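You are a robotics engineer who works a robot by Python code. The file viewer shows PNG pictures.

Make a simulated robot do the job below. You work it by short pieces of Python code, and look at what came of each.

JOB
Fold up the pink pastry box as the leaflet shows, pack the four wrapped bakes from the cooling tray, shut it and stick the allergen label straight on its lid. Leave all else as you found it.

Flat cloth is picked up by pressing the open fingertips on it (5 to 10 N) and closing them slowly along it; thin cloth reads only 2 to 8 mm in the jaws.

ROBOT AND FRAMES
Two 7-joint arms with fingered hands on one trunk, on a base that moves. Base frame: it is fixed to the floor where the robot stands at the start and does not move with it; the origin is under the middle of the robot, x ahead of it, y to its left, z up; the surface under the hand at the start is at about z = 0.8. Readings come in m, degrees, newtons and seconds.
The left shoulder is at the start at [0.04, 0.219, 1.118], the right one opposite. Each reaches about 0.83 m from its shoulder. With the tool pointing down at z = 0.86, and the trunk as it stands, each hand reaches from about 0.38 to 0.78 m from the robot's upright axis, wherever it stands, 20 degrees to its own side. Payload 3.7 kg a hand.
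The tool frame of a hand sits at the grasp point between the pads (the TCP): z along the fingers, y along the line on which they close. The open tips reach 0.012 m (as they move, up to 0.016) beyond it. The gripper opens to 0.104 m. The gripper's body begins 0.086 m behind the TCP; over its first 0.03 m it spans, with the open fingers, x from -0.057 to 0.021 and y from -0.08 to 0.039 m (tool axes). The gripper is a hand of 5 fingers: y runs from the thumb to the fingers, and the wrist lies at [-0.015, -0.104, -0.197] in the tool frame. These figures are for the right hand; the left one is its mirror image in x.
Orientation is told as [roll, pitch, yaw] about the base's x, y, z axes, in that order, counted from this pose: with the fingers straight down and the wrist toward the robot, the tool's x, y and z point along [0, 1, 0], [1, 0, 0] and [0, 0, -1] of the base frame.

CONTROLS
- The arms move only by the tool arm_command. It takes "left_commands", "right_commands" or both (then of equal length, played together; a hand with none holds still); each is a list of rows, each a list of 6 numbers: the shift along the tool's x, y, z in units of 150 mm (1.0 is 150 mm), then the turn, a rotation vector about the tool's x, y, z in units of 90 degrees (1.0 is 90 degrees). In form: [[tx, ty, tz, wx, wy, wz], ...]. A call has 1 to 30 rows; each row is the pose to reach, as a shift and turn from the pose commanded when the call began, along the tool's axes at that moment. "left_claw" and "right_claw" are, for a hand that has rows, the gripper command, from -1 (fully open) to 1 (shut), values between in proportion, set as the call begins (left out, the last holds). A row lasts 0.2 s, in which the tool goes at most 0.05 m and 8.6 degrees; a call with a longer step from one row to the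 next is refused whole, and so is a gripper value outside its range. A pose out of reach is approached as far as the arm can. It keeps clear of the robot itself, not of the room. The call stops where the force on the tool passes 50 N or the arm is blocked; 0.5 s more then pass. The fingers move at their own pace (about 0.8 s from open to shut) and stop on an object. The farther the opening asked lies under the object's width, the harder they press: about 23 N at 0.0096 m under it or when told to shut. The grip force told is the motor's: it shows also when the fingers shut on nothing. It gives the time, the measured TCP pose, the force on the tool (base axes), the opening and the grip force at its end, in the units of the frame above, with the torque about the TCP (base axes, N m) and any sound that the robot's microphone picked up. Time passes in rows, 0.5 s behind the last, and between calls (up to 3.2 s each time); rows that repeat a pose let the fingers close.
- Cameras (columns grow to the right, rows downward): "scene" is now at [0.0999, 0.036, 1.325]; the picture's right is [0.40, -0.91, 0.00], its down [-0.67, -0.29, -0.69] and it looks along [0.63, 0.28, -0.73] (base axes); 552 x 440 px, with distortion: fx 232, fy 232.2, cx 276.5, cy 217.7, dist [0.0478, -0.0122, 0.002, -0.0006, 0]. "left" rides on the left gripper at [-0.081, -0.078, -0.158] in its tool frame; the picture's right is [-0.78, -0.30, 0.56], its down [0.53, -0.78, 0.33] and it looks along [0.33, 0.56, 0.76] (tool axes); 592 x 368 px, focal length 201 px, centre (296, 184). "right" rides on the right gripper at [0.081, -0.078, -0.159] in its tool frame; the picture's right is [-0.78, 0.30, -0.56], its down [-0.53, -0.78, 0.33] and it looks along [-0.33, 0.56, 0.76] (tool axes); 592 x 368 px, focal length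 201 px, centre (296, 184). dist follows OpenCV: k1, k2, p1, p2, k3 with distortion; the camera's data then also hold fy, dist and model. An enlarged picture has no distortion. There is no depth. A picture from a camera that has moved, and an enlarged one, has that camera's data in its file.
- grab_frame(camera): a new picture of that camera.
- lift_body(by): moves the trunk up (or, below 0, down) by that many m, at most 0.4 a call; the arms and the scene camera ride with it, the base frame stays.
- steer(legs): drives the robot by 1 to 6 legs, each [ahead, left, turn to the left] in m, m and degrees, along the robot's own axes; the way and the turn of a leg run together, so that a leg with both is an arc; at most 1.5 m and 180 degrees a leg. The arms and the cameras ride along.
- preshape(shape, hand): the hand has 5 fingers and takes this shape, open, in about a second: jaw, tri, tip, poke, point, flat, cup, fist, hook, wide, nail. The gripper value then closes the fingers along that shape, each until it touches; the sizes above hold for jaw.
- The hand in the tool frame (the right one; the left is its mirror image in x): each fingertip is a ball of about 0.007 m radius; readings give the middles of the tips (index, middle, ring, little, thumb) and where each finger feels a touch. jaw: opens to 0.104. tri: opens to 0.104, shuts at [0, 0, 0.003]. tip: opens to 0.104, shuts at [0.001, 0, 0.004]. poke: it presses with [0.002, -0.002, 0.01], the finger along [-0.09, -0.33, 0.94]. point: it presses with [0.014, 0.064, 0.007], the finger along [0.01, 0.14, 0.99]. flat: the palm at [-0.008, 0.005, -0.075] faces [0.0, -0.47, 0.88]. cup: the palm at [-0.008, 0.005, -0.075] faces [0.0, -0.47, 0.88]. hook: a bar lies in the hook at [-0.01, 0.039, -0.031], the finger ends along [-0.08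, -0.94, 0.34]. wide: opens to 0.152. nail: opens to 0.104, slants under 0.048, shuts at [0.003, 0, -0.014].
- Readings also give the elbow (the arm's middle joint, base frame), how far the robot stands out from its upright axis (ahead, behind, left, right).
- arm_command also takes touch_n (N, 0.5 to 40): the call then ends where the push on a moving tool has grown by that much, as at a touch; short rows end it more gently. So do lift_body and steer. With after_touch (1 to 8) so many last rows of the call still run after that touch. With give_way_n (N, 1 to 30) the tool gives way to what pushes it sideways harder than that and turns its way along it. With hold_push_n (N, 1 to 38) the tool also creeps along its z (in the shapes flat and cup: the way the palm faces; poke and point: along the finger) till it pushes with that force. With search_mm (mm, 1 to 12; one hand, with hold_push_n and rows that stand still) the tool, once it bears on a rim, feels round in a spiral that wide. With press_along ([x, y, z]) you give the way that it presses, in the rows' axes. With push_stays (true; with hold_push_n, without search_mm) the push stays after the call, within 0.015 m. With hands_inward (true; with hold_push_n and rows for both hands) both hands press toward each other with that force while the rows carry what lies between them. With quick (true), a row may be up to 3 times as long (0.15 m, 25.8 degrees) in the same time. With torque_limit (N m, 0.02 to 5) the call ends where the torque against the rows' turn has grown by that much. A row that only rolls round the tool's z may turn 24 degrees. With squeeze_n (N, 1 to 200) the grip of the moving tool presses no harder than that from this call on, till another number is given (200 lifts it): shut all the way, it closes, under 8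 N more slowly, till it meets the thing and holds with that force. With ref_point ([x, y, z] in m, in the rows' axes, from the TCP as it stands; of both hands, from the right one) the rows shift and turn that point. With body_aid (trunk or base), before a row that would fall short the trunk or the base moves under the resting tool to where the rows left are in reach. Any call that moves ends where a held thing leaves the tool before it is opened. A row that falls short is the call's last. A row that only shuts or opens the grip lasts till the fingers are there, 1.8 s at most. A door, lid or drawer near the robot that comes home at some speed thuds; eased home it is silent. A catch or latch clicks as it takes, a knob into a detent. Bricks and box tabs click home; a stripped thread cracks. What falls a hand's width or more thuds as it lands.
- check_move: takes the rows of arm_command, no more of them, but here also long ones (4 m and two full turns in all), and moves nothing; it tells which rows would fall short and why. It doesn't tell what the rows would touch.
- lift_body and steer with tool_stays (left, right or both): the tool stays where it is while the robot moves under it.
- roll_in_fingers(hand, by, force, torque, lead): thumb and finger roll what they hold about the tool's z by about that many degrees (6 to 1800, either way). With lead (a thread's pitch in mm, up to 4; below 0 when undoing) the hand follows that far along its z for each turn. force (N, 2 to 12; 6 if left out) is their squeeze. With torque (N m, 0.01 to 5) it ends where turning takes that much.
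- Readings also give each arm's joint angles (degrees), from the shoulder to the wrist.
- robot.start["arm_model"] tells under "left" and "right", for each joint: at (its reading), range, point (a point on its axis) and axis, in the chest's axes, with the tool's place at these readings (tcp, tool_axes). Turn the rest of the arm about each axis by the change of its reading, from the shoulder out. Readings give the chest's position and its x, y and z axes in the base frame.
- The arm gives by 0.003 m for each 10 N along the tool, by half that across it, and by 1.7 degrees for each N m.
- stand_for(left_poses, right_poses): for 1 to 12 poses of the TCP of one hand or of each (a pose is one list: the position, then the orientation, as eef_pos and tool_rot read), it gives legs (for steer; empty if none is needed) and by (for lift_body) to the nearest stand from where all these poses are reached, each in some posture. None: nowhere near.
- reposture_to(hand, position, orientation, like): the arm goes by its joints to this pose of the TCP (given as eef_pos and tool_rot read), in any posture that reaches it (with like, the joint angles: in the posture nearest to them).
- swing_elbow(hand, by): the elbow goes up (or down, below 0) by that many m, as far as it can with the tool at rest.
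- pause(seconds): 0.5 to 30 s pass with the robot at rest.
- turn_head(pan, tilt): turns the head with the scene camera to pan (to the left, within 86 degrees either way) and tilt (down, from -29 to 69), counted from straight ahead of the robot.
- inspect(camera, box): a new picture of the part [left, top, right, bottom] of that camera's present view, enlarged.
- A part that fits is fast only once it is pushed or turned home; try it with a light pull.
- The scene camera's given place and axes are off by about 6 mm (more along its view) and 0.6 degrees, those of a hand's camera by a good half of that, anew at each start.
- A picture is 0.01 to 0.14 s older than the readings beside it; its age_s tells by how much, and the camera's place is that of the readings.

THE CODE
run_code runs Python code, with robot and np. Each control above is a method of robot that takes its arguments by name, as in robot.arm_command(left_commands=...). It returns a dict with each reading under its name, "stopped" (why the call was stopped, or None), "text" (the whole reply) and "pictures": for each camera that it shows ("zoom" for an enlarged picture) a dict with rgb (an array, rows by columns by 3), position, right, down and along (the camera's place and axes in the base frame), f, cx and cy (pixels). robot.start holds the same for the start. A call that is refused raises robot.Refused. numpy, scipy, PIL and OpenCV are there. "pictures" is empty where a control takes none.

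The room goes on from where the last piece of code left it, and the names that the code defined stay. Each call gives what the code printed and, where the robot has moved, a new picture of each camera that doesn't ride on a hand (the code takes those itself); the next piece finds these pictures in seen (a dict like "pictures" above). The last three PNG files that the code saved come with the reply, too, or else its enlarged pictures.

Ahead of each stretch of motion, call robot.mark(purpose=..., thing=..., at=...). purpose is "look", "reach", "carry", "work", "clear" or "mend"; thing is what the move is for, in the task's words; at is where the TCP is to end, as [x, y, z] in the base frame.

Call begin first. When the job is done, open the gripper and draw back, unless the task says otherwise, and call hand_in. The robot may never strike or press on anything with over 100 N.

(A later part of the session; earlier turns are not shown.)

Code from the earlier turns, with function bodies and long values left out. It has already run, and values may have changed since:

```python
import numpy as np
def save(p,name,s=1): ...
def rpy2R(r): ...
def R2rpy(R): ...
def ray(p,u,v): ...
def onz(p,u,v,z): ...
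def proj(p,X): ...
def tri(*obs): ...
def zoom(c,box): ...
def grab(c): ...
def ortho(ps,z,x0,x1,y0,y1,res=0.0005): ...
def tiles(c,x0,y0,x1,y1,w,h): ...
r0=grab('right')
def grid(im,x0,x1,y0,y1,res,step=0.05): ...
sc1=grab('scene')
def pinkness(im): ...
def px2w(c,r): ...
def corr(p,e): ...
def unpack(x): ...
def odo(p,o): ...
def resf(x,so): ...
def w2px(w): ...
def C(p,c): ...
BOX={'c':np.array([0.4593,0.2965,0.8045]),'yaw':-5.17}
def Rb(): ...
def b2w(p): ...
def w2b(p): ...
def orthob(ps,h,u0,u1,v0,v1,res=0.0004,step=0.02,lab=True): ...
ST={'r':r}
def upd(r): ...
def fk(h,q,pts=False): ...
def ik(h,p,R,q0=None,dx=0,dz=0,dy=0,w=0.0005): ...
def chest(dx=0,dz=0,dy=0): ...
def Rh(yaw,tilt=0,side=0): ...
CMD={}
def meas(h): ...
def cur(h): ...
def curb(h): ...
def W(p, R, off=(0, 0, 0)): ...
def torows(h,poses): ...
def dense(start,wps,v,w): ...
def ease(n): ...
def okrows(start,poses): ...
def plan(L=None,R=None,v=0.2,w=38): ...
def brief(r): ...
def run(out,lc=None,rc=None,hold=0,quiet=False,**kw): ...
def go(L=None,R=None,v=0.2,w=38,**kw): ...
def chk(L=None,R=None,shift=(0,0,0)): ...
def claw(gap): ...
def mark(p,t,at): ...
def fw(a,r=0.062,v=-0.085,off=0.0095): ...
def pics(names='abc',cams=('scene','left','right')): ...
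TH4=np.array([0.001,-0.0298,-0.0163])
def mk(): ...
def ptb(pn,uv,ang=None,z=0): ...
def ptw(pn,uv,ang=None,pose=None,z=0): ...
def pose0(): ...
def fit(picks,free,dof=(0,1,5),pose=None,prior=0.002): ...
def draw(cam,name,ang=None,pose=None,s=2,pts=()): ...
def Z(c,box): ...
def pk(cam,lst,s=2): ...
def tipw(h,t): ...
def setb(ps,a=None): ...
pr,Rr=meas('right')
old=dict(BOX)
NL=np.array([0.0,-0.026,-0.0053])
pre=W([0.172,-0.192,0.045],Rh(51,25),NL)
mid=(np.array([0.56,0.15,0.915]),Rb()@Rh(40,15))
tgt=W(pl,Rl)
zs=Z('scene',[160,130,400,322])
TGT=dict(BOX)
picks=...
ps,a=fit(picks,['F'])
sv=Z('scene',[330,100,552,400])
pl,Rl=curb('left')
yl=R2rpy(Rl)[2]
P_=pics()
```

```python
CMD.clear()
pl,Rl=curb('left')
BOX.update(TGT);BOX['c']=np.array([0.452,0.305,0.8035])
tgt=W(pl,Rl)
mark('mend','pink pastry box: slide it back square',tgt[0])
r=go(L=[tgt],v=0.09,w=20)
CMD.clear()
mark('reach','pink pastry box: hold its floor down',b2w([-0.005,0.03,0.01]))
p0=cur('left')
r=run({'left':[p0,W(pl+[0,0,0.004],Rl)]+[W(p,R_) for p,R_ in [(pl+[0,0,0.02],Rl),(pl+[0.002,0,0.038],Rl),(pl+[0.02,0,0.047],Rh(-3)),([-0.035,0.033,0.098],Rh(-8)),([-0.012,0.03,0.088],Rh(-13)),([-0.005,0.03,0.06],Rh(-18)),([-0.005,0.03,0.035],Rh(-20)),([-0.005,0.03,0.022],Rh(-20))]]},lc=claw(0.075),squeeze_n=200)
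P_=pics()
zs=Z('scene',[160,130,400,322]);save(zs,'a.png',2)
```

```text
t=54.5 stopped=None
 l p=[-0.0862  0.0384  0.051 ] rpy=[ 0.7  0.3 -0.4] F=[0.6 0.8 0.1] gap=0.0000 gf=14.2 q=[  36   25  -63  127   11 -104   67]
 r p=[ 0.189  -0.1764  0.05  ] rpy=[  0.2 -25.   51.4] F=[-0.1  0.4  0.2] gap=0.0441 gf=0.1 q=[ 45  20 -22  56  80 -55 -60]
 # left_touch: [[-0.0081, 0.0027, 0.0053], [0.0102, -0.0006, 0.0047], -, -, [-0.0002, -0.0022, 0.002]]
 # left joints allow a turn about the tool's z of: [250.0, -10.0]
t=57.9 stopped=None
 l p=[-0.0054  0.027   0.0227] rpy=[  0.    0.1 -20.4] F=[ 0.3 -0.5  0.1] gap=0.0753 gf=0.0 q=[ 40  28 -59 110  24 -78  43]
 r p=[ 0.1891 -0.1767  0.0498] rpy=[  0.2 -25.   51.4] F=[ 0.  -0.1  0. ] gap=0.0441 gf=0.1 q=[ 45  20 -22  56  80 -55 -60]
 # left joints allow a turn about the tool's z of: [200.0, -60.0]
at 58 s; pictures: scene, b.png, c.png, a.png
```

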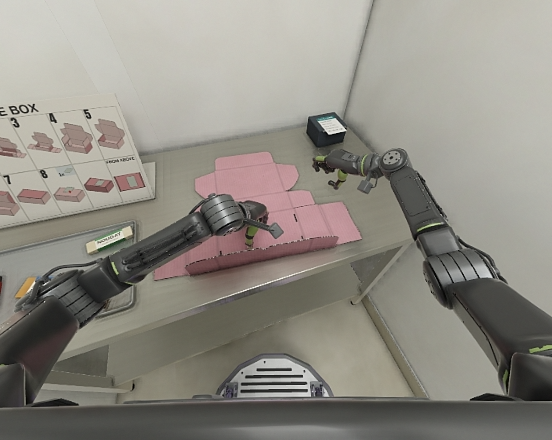

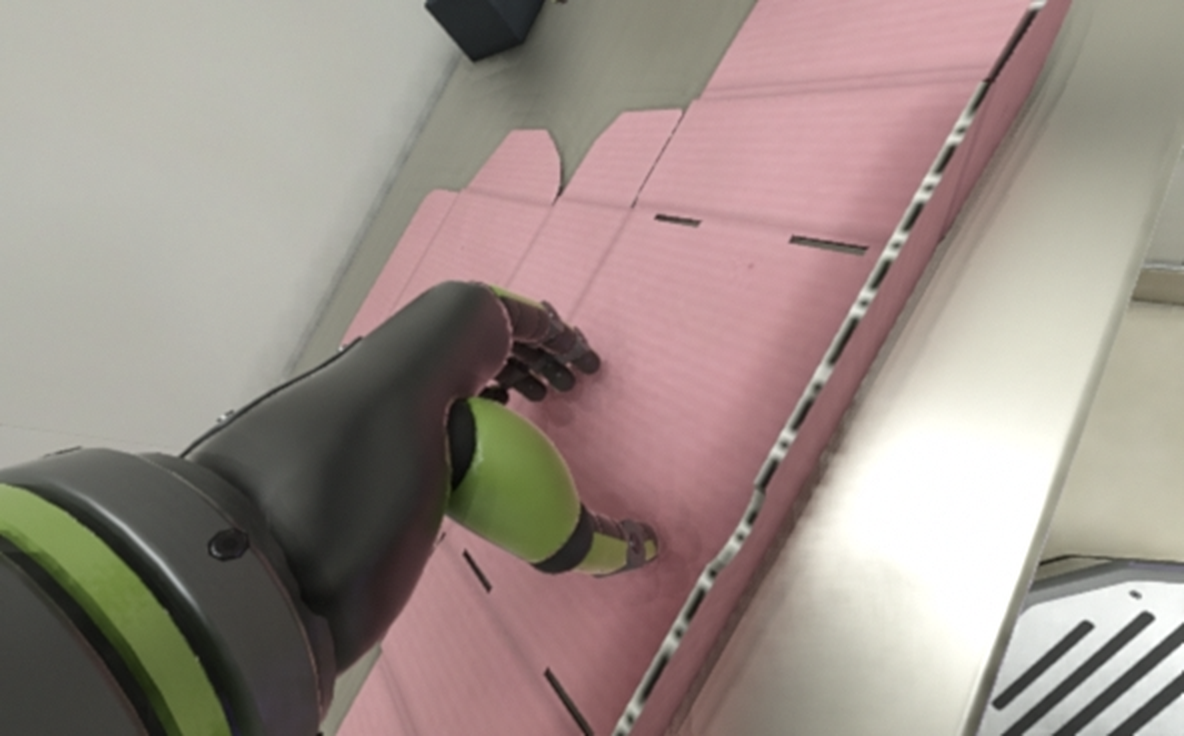

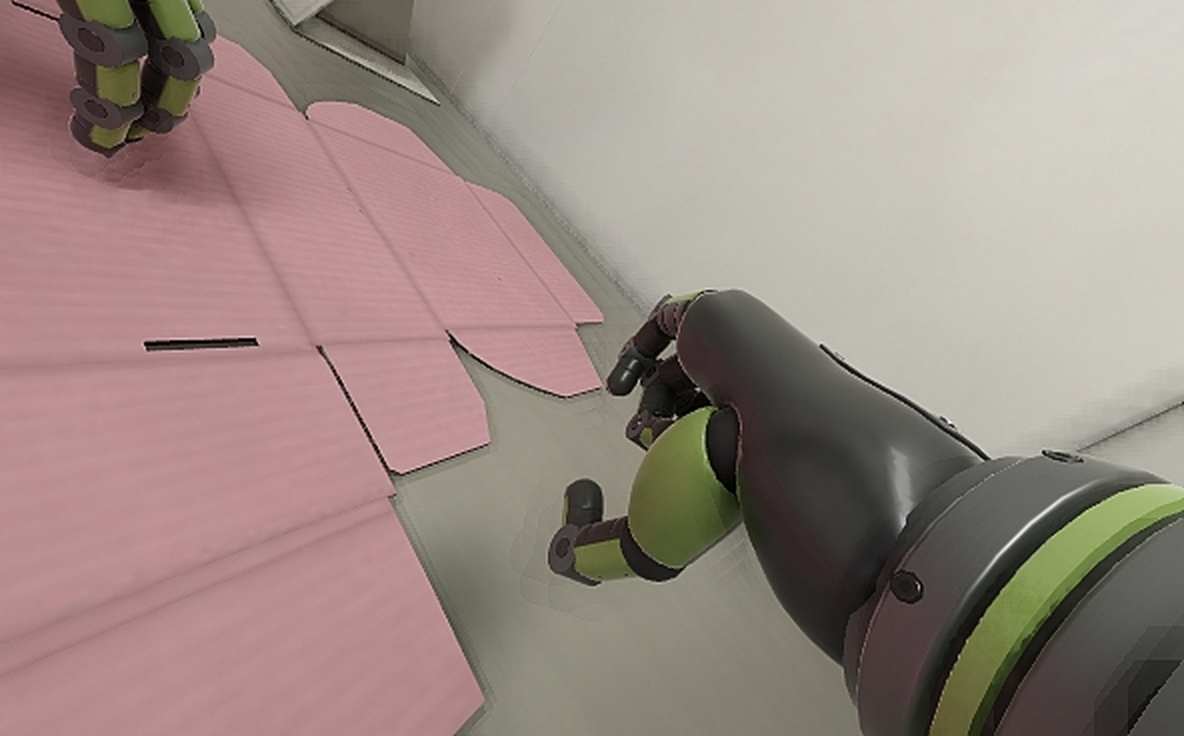

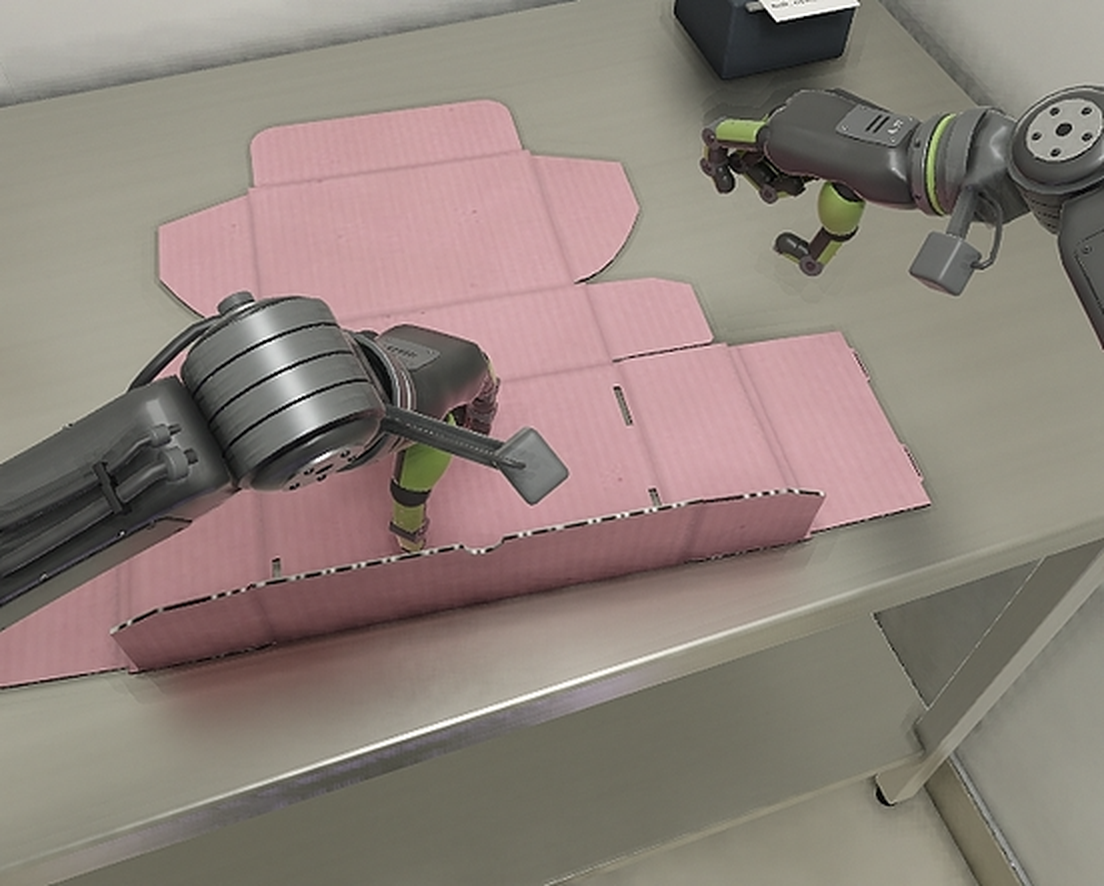

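```python
picks=pk(zs,[(621,163,'wR',(.28,-.181)),(158,227,'wL',(.28,.181)),(529,151,'lid',(.31,-.1125)),(248,189,'lid',(.31,.1125)),(930,504,'iR',(-.073,-.285)),(841,333,'iR',(.073,-.285)),(617,386,'base',(.058,-.1166)),(276,559,'base',(-.0255,.1166)),(462,546,'F',(-.157,.01)),(501,541,'F',(-.157,-.01))])
picks+=pk(P_['l'],[(655,217,'base',(.058,-.1166)),(867,250,'base',(-.058,-.1166)),(465,552,'base',(.058,.1166)),(545,129,'wR',(.224,-.181)),(511,130,'wR',(.28,-.181))])
picks+=pk(P_['r'],[(145,346,'base',(.0255,-.1166)),(257,342,'base',(.058,-.1166)),(484,697,'iR',(.073,-.285)),(489,442,'eBR',(.139,-.195)),(565,396,'wR',(.224,-.181)),(601,387,'wR',(.28,-.181))])
ps,a=fit(picks,['F']);setb(ps,a)
draw(Z('right',[150,120,350,260]),'a.png')
for yaw,tilt in [(51,25),(40,25),(40,30)]:
    p,R_=W([0.195,-0.162,-0.003],Rh(yaw,tilt),NL)
    print(yaw,tilt,ik('right',p,R_)[:3]);chk(R=[(p,R_)])
for n,p,R_ in [('side nail',[0,-0.27,0.01],Rh(90,25)),('side nail70',[-0.03,-0.27,0.01],Rh(70,25)),('side pinch',[-0.01,-0.12,0.03],Rh(90)),('side high',[-0.01,-0.1,0.15],Rh(90))]:
    print(n,ik('right',*W(p,R_))[:3])
print(curb('left'))
```

```text
pose [0.4559 0.3234 0.8035 0.     0.     6.9931] {'F': 84.0} res mm [0.9 2.2 0.3 1.4 1.1 1.4 1.5 0.2 0.9 0.6 1.7 3.2 1.9 1.6 1.4 0.9 1.  2.5 1.2 1.9 1.2]
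51 25 (array([ 65.0855,   0.9255, -41.8311,   7.542 , 109.5044, -45.6764, -96.1673]), np.float64(0.008815952443548476), np.float64(8.638786742610536))
right hand would fall short: row 1 (row 1: the arm is stretched; short by 0.045 m and 4.0 degrees; the last pose is in reach with the trunk moved by -0.15 m; with body_aid the robot looks for a place from which the rows are in reach)
right fingertips at the last pose, as now bent (base frame): [[0.693, 0.226, 0.832], [0.678, 0.184, 0.848], [0.688, 0.17, 0.855], [0.695, 0.161, 0.86], [0.663, 0.181, 0.808]]
40 25 (array([ 64.6166,   0.5044, -39.7629,   7.6335, 107.6805, -41.1337, -90.3745]), np.float64(0.0033145904490334346), np.float64(3.0655031027752977))
right hand would fall short: row 1 (row 1: the arm is stretched; short by 0.016 m and 0.0 degrees; the last pose is in reach with the trunk moved by -0.05 m; with body_aid the robot looks for a place from which the rows are in reach)
right fingertips at the last pose, as now bent (base frame): [[0.7, 0.221, 0.832], [0.677, 0.182, 0.848], [0.684, 0.166, 0.855], [0.69, 0.156, 0.86], [0.662, 0.182, 0.808]]
40 30 (array([ 63.3439,   1.3562, -39.6421,   7.5513, 116.2486, -42.2226, -97.6216]), np.float64(0.002925724104028555), np.float64(2.72757438323387))
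right hand would fall short: row 1 (row 1: the arm is stretched; short by 0.013 m and 1.0 degrees; the last pose is in reach with the trunk moved by -0.05 m; with body_aid the robot looks for a place from which the rows are in reach)
right fingertips at the last pose, as now bent (base frame): [[0.698, 0.219, 0.836], [0.674, 0.179, 0.848], [0.681, 0.163, 0.855], [0.686, 0.153, 0.859], [0.662, 0.182, 0.808]]
side nail (array([  64.3097,   18.8182,  -38.0919,    7.4896,   98.3542, -102.414 , -120.4614]), np.float64(0.0006547183366440503), np.float64(0.7994222170478853))
side nail70 (array([ 32.3426,  32.9682, -16.6764,  62.9969,  98.1458, -85.3104, -86.4259]), np.float64(5.398658097432369e-07), np.float64(0.001246905112528232))
side pinch (array([ 47.9969,  21.0459, -43.1884,  74.7486,  78.6593, -87.6958, -67.2717]), np.float64(4.299425797095509e-07), np.float64(0.0006049249357424766))
side high (array([ 58.499 ,  20.2855, -41.707 ,  82.1709,  84.105 , -96.2473, -53.224 ]), np.float64(7.002501835586524e-07), np.float64(0.0008006734581949081))
(array([-0.0056,  0.0098,  0.0227]), array([[ 0.5401,  0.8416, -0.0015],
       [ 0.8416, -0.5401,  0.0009],
       [ 0.    , -0.0017, -1.    ]]))
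at 58 s; pictures: scene, a.png
```

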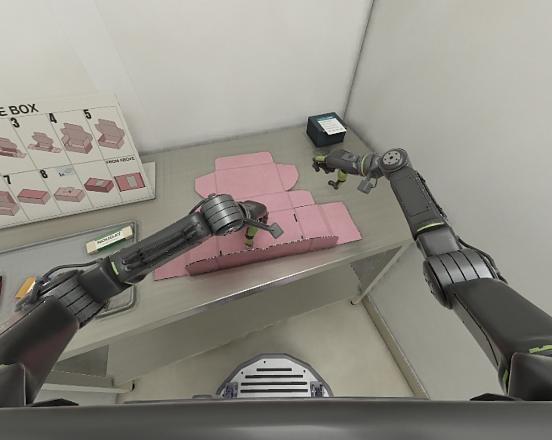

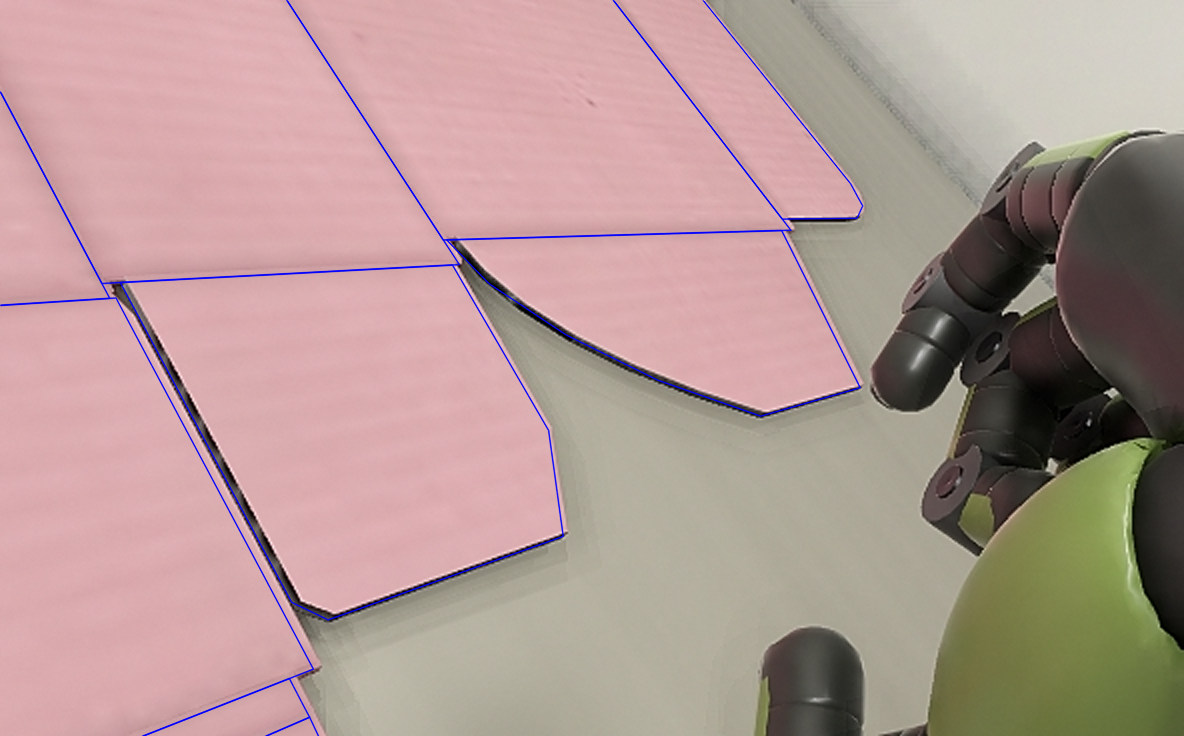

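```python
mark('reach','lid wing of the box',b2w([0.2,-0.17,0.05]))
r=upd(robot.steer(legs=[[0.028,-0.06,12.3]],tool_stays='left'));brief(r);print(r['robot x, y, heading'])
CMD.clear()
mark('work','pink pastry box: hold down',b2w([-0.005,0.01,0.008]))
pl,Rl=curb('left');Rl=Rh(R2rpy(Rl)[2])
r=run({'left':[W([-0.005,pl[1],z],Rl) for z in [0.016,0.012,0.011,0.011]]},hold_push_n=22,push_stays=True)
P_=pics()
zs=Z('scene',[160,130,400,322]);draw(zs,'a.png')
zr=Z('right',[150,120,350,260]);draw(zr,'c.png')
```

```text
t=60.3 stopped=None
 l p=[-0.0062  0.0112  0.0227] rpy=[  0.2   0.  -32.6] F=[-0.3  0.2  0.5] gap=0.0753 gf=0.0 q=[ 42  26 -63 110  28 -74  36]
 r p=[ 0.212  -0.1549  0.0498] rpy=[  0.  -25.   51.4] F=[ 0.2  0.2 -0.1] gap=0.0441 gf=0.1 q=[ 45  20 -22  56  80 -55 -60]
[0.0087, 0.2686, 7.1]
t=61.6 stopped=None
 l p=[-0.001   0.0107  0.0088] rpy=[  0.1  -0.4 -32.5] F=[-0.6  2.1 23.3] gap=0.0759 gf=0.0 q=[ 41  25 -63 108  27 -72  35]
 r p=[ 0.2115 -0.1527  0.0502] rpy=[  0.  -25.   51.4] F=[ 0.8  0.5 -0.7] gap=0.0441 gf=0.1 q=[ 46  20 -22  55  80 -55 -61]
 # left_still pressing with: 22
 # left_touch: [[-0.0098, 0.0472, 0.0116], [0.0096, 0.0433, 0.0109], -, -, [-0.003, -0.0519, 0.0113]]
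 # left joints allow a turn about the tool's z of: [190.0, -80.0]
at 62 s; pictures: scene, b.png, a.png, c.png
```

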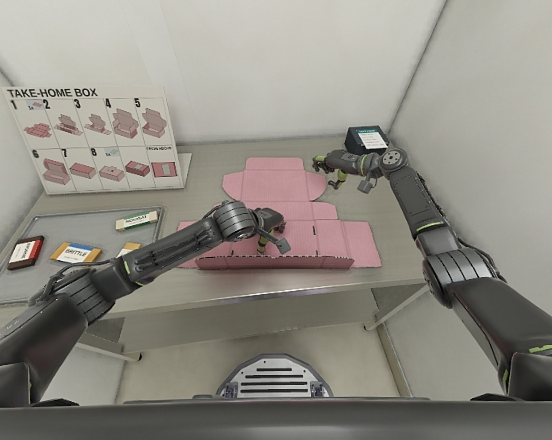

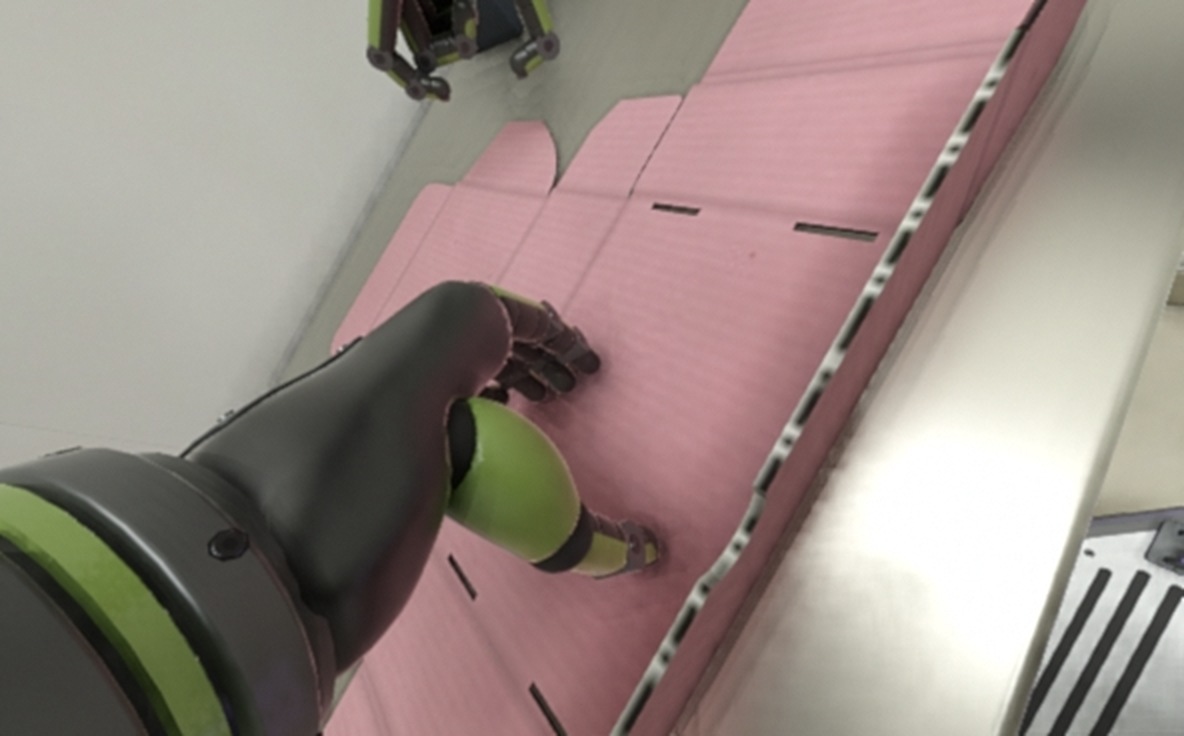

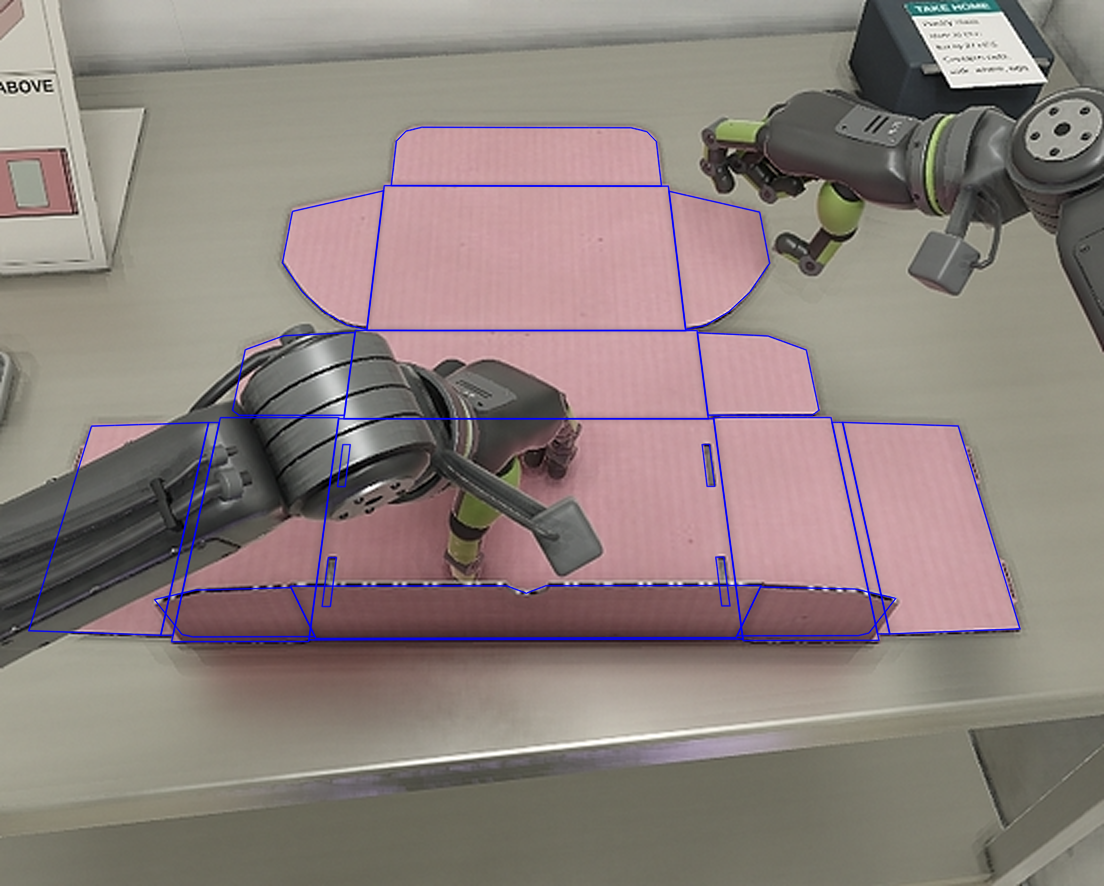

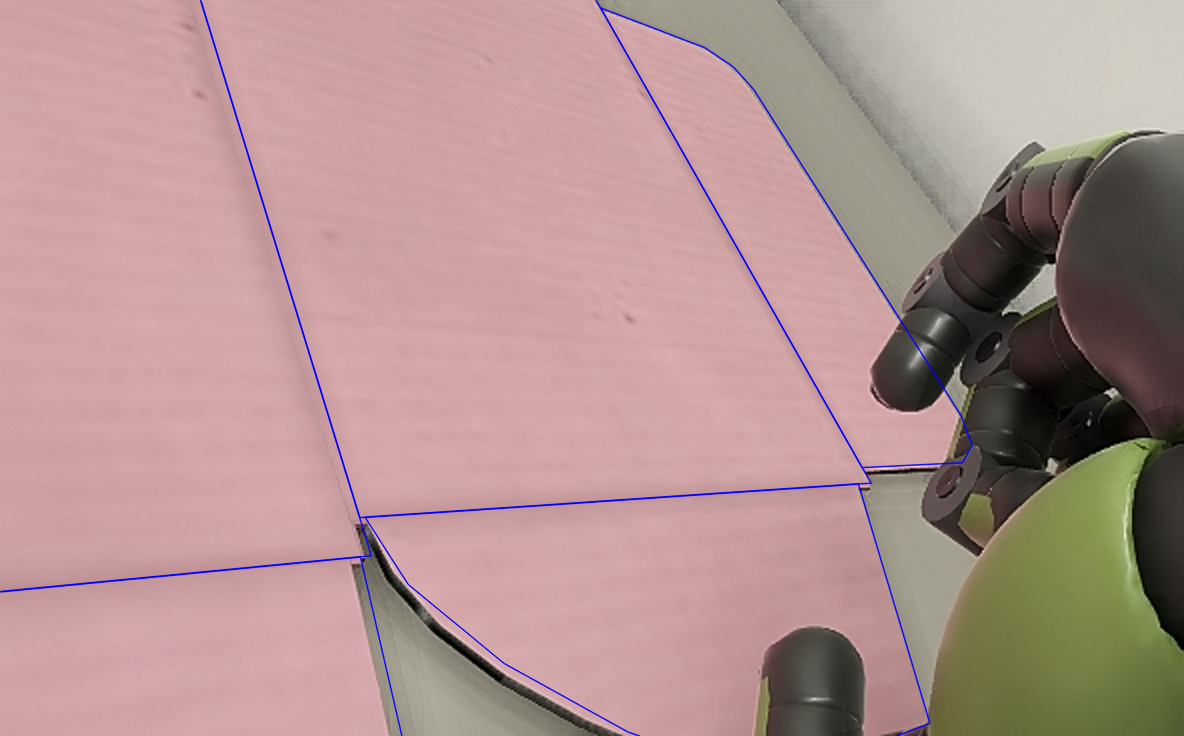

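```python
zl=Z('left',[175,0,285,68])
p,R_=meas('right')
def tool_from(cam,u,v,xplane,pose=None):
    p,R_=meas('right') if pose is None else pose
    o,d=ray(cam,u,v);o=R_.T@(o-p);d=R_.T@d
    return o+d*(xplane-o[0])/d[0]
im=zl['rgb']
save(zl,'a.png',2)
zs2=Z('scene',[300,145,400,200]);save(zs2,'b.png',2)
print(proj(zl,tipw('right',NL))*2,proj(zl,tipw('right',TH4))*2,proj(zs2,tipw('right',TH4))*2)
print(R_.T@(zl['position']-p),R_.T@(zs2['position']-p))
```

```text
[[908.3872 450.3035]] [[909.6189 353.0311]] [[339.0898 555.2851]]
[ 0.335  -0.0351 -0.1435] [ 0.5347  0.0094 -0.5689]
at 62 s; pictures: a.png, b.png
```

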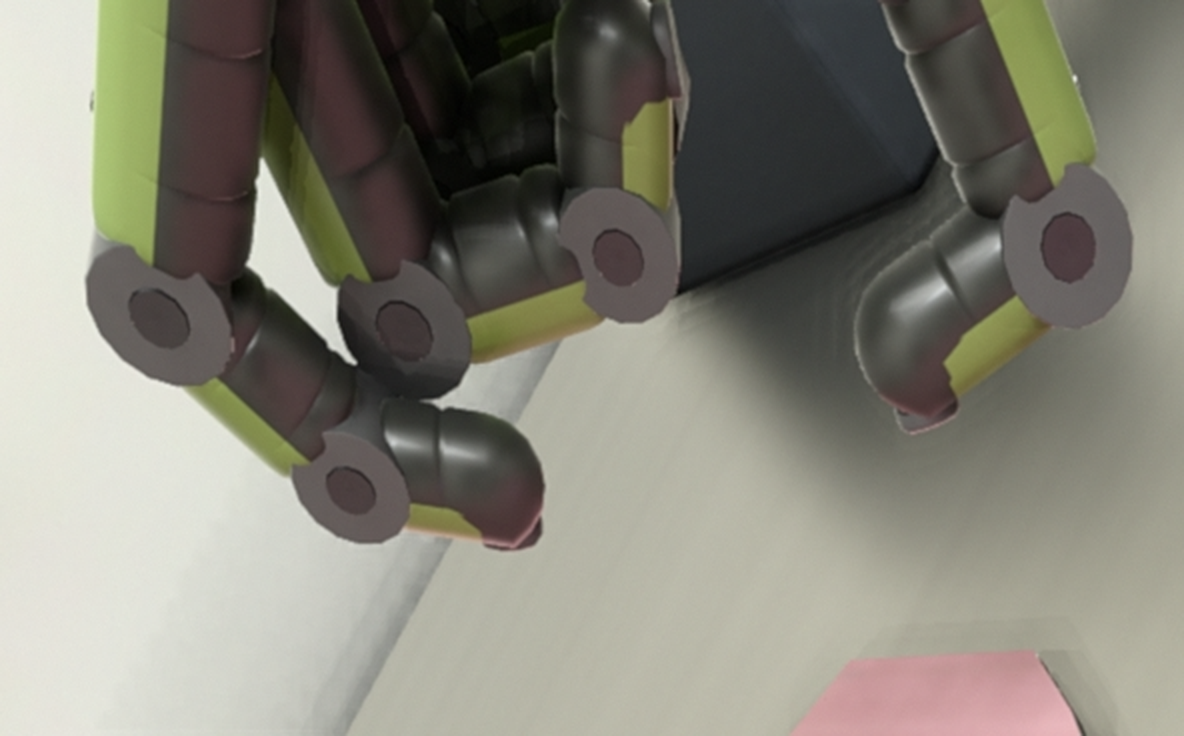

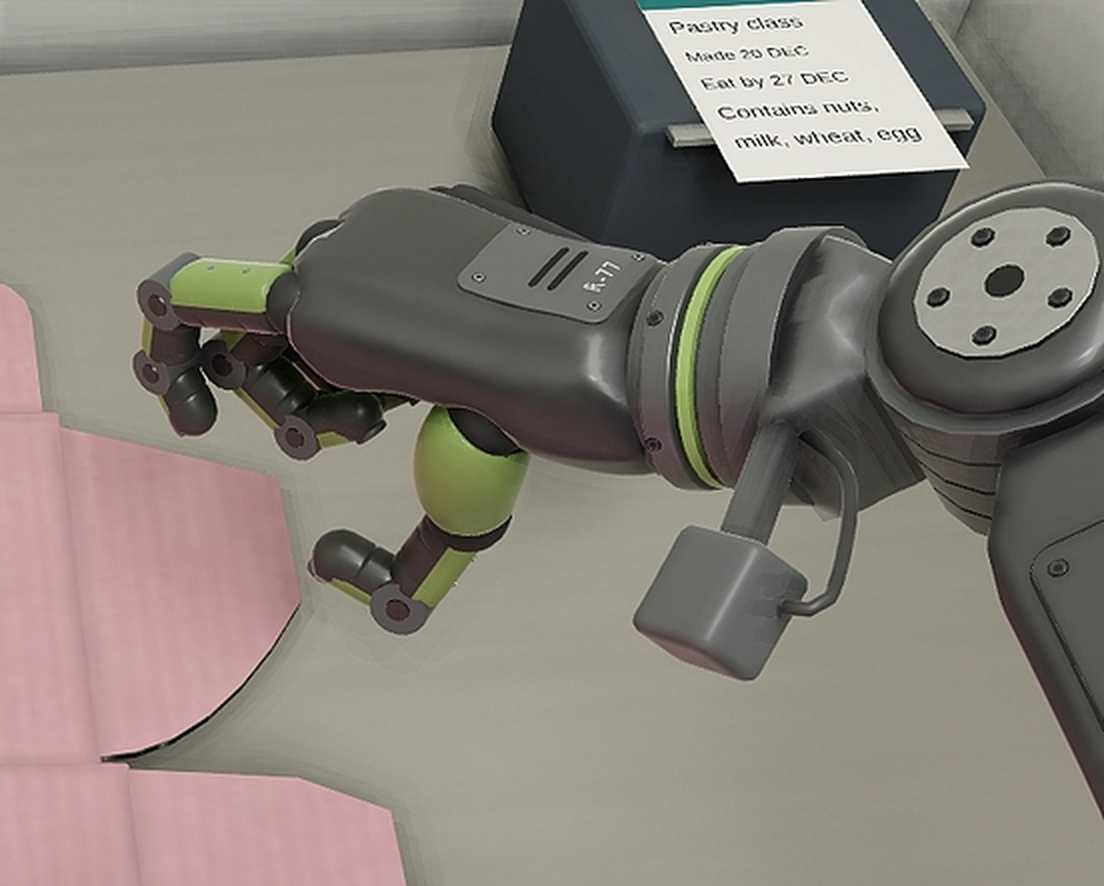

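```python
for n,u,v,xp in [('thIP',1068,246,0.008),('thball',910,335,0.001),('nail',905,430,0.001),('nailback',957,405,0.004),('ixPIP',158,317,0.009),('ixDIP',350,489,0.008),('ixtip',490,465,0.001),('ixnail',540,535,0.001),('mPIP',403,330,0.0),('mDIP',617,257,-0.002)]:
    print(n,tool_from(zl,u/2,v/2,xp))
for n,u,v,xp in [('thIP',398,610,0.008),('thMCP',465,530,0.001),('thenar',470,470,0.002),('ixMCP',285,290,0.005),('wrist',1003,280,0.035),('cam',715,605,0.085),('ixPIP',156,302,0.009)]:
    print(n,tool_from(zs2,u/2,v/2,xp))
```

```text
thIP [ 0.008  -0.0527 -0.0249]
thball [ 0.001  -0.0305 -0.0182]
nail [ 0.001  -0.0264 -0.0081]
nailback [ 0.004  -0.034  -0.0103]
ixPIP [ 0.009   0.0549 -0.045 ]
ixDIP [ 0.008   0.0437 -0.0226]
ixtip [ 0.001   0.0271 -0.018 ]
ixnail [ 0.001   0.0248 -0.0088]
mPIP [ 0.      0.0303 -0.0339]
mDIP [-0.002   0.0021 -0.0339]
thIP [ 0.008  -0.0519 -0.0247]
thMCP [ 0.001  -0.0474 -0.0567]
thenar [ 0.002  -0.0358 -0.0739]
ixMCP [ 0.005   0.0328 -0.0758]
wrist [ 0.035  -0.0749 -0.2396]
cam [ 0.085  -0.0859 -0.1727]
ixPIP [ 0.009   0.0565 -0.044 ]
at 62 s; pictures: none, as the robot has not moved
```

```python
CMD.clear()
NL=np.array([0.0,-0.026,-0.006])
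Ew=np.array([0.1975,-0.1655,-0.003]);nin=np.array([np.cos(np.radians(54)),np.sin(np.radians(54)),0])
Rw=Rh(54,12)
chk(R=[W(Ew+nin*0.004,Rw,NL)])
mark('reach','lid wing of the box',W(Ew,Rw,NL)[0])
r=go(R=[W(Ew-nin*0.012+[0,0,0.022],Rh(54,14),NL),W(Ew-nin*0.010+[0,0,0.007],Rw,NL)],v=0.08)
CMD.clear()
r=go(R=[W(Ew-nin*0.010+[0,0,-0.004],Rw,NL)],v=0.012,touch_n=2)
print(w2b(tipw('right',NL)))
zr=Z('right',[230,180,370,320]);draw(zr,'c.png')
save(Z('left',[190,20,300,88]),'b.png',2)
```

```text
every row is in reach
right fingertips at the last pose, as now bent (base frame): [[0.698, 0.232, 0.82], [0.688, 0.193, 0.846], [0.699, 0.181, 0.854], [0.708, 0.174, 0.86], [0.669, 0.182, 0.809]]
t=62.7 stopped=None
 l p=[-0.0022  0.0105  0.0108] rpy=[  0.2  -0.5 -32.7] F=[-2.   3.3 22.3] gap=0.0768 gf=0.0 q=[ 41  25 -63 108  27 -72  35]
 r p=[ 0.2071 -0.1518  0.0059] rpy=[  0.2 -12.   54.1] F=[0.1 0.2 0.3] gap=0.0441 gf=0.2 q=[ 52  17 -29  43  73 -59 -60]
 # left_still pressing with: 22
 # left_touch: [-, [0.0091, 0.0438, 0.0118], -, -, [-0.0044, -0.0504, 0.0113]]
 # right joints allow a turn about the tool's z of: [140.0, -10.0]
t=64.2 stopped=stopped in row 5 (right hand): the force on the tool changed by as much as was asked; the commanded pose now lies on the row's line, as far along as the tool got
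 l p=[-0.0004  0.009   0.0096] rpy=[  0.1  -0.6 -32.5] F=[-1.5  0.2 20.4] gap=0.0747 gf=2.0 q=[ 41  25 -63 108  27 -71  35]
 r p=[ 0.2058 -0.1526 -0.0046] rpy=[  0.2 -12.1  54. ] F=[0.2 0.8 0.8] gap=0.0444 gf=0.1 q=[ 52  16 -29  42  74 -58 -62]
 # left_still pressing with: 22
 # left_touch: [[-0.0099, 0.0475, 0.0111], [0.0098, 0.0423, 0.0105], -, -, [-0.0025, -0.0524, 0.0111]]
 # right_touch: [-, -, -, -, [-0.0028, -0.0328, -0.0073]]
 # right joints allow a turn about the tool's z of: [140.0, -10.0]
 # stopped in row 5 (right hand): the force on the tool changed by as much as was asked; the commanded pose now lies on the row's line, as far along as the tool got
[ 0.1901 -0.1742 -0.0042]
at 64 s; pictures: scene, c.png, b.png
```

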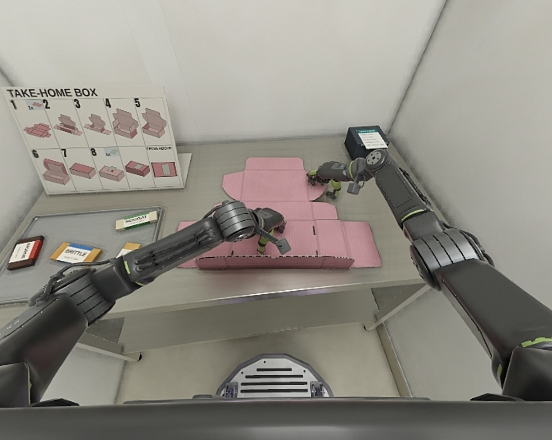

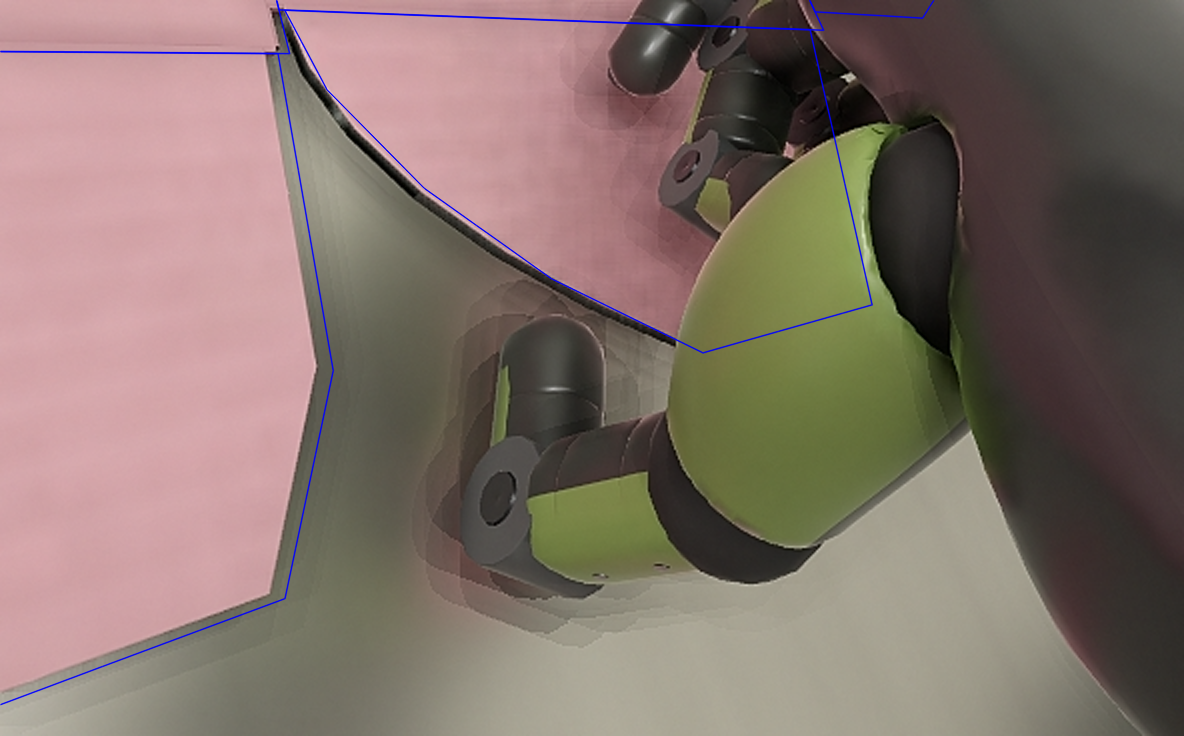

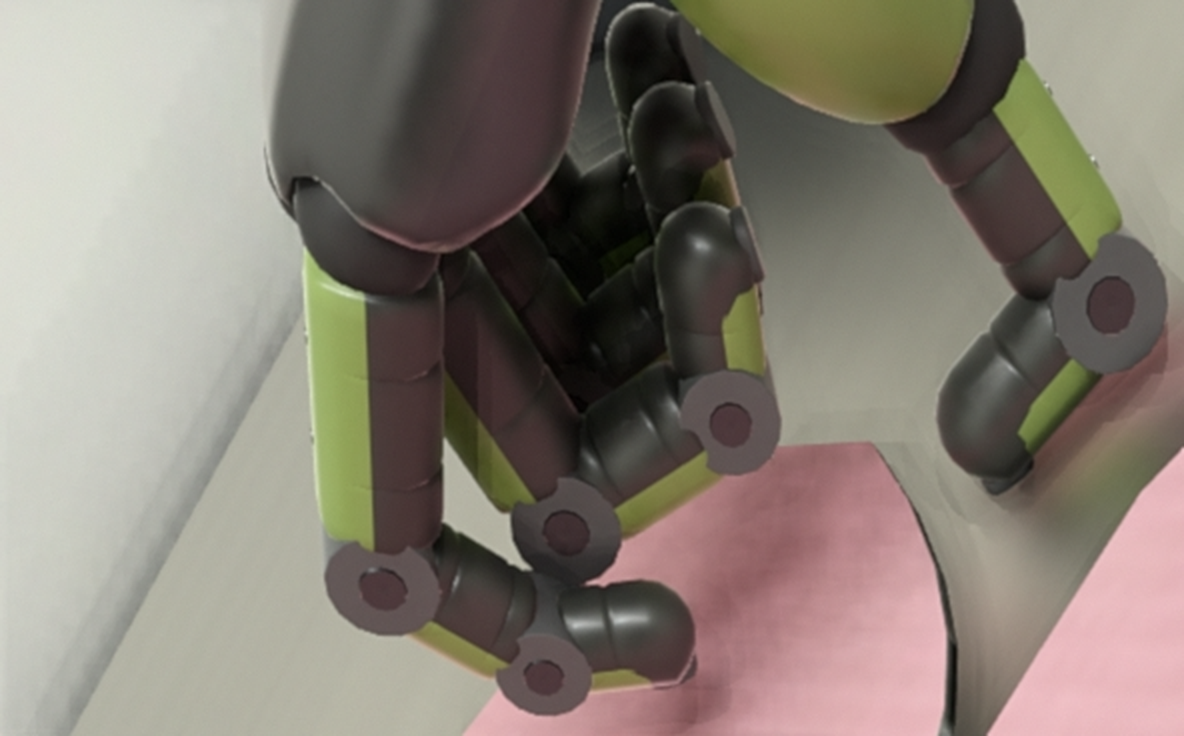

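```python
CMD.clear()
n0=w2b(tipw('right',NL));Rw=Rh(54,8)
tgt=Ew+nin*0.002;tgt[2]=n0[2]
mark('work','lid wing of the box: slide the nail under',W(tgt,Rw,NL)[0])
p0,R0c=cur('right')
rows=[W(n0+(tgt-n0)*s,Rh(54,t),NL) for s,t in [(0.15,11),(0.35,9),(0.55,8),(0.7,8),(0.85,8),(1,8),(1,8)]]
r=run({'right':rows},hold_push_n=3,press_along=[float(x) for x in R0c.T@np.array([0,0,-1.])])
print(w2b(tipw('right',NL)),r['right_fingertips'])
zr=Z('right',[230,180,370,320]);draw(zr,'c.png')
save(Z('left',[190,20,300,88]),'b.png',2)
save(Z('scene',[290,150,370,214]),'a.png',2)
```

```text
t=65.9 stopped=None
 l p=[-0.0008  0.0091  0.0095] rpy=[  0.2  -0.6 -32.6] F=[-0.4  1.  22.2] gap=0.0728 gf=0.9 q=[ 41  25 -63 108  27 -71  35]
 r p=[ 0.2144 -0.1455 -0.0055] rpy=[-0.4 -7.9 53.8] F=[-2.4 -1.3  4.1] gap=0.0448 gf=0.1 q=[ 56  13 -31  35  70 -58 -60]
 # left_still pressing with: 22
 # left_touch: [[-0.0088, 0.0477, 0.0111], [0.0079, 0.043, 0.0112], -, -, [-0.0038, -0.0527, 0.0094]]
 # right_touch: [-, -, -, -, [-0.0009, -0.0307, -0.0071]]
 # right joints allow a turn about the tool's z of: [120.0, -10.0]
[ 0.1987 -0.1669 -0.0031] [[0.0012, 0.0287, -0.0138], [-0.0087, -0.0038, -0.0472], [-0.0247, -0.0065, -0.0563], [-0.0367, -0.0075, -0.0624], [0.0015, -0.0305, -0.0152]]
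at 66 s; pictures: scene, c.png, b.png, a.png
```

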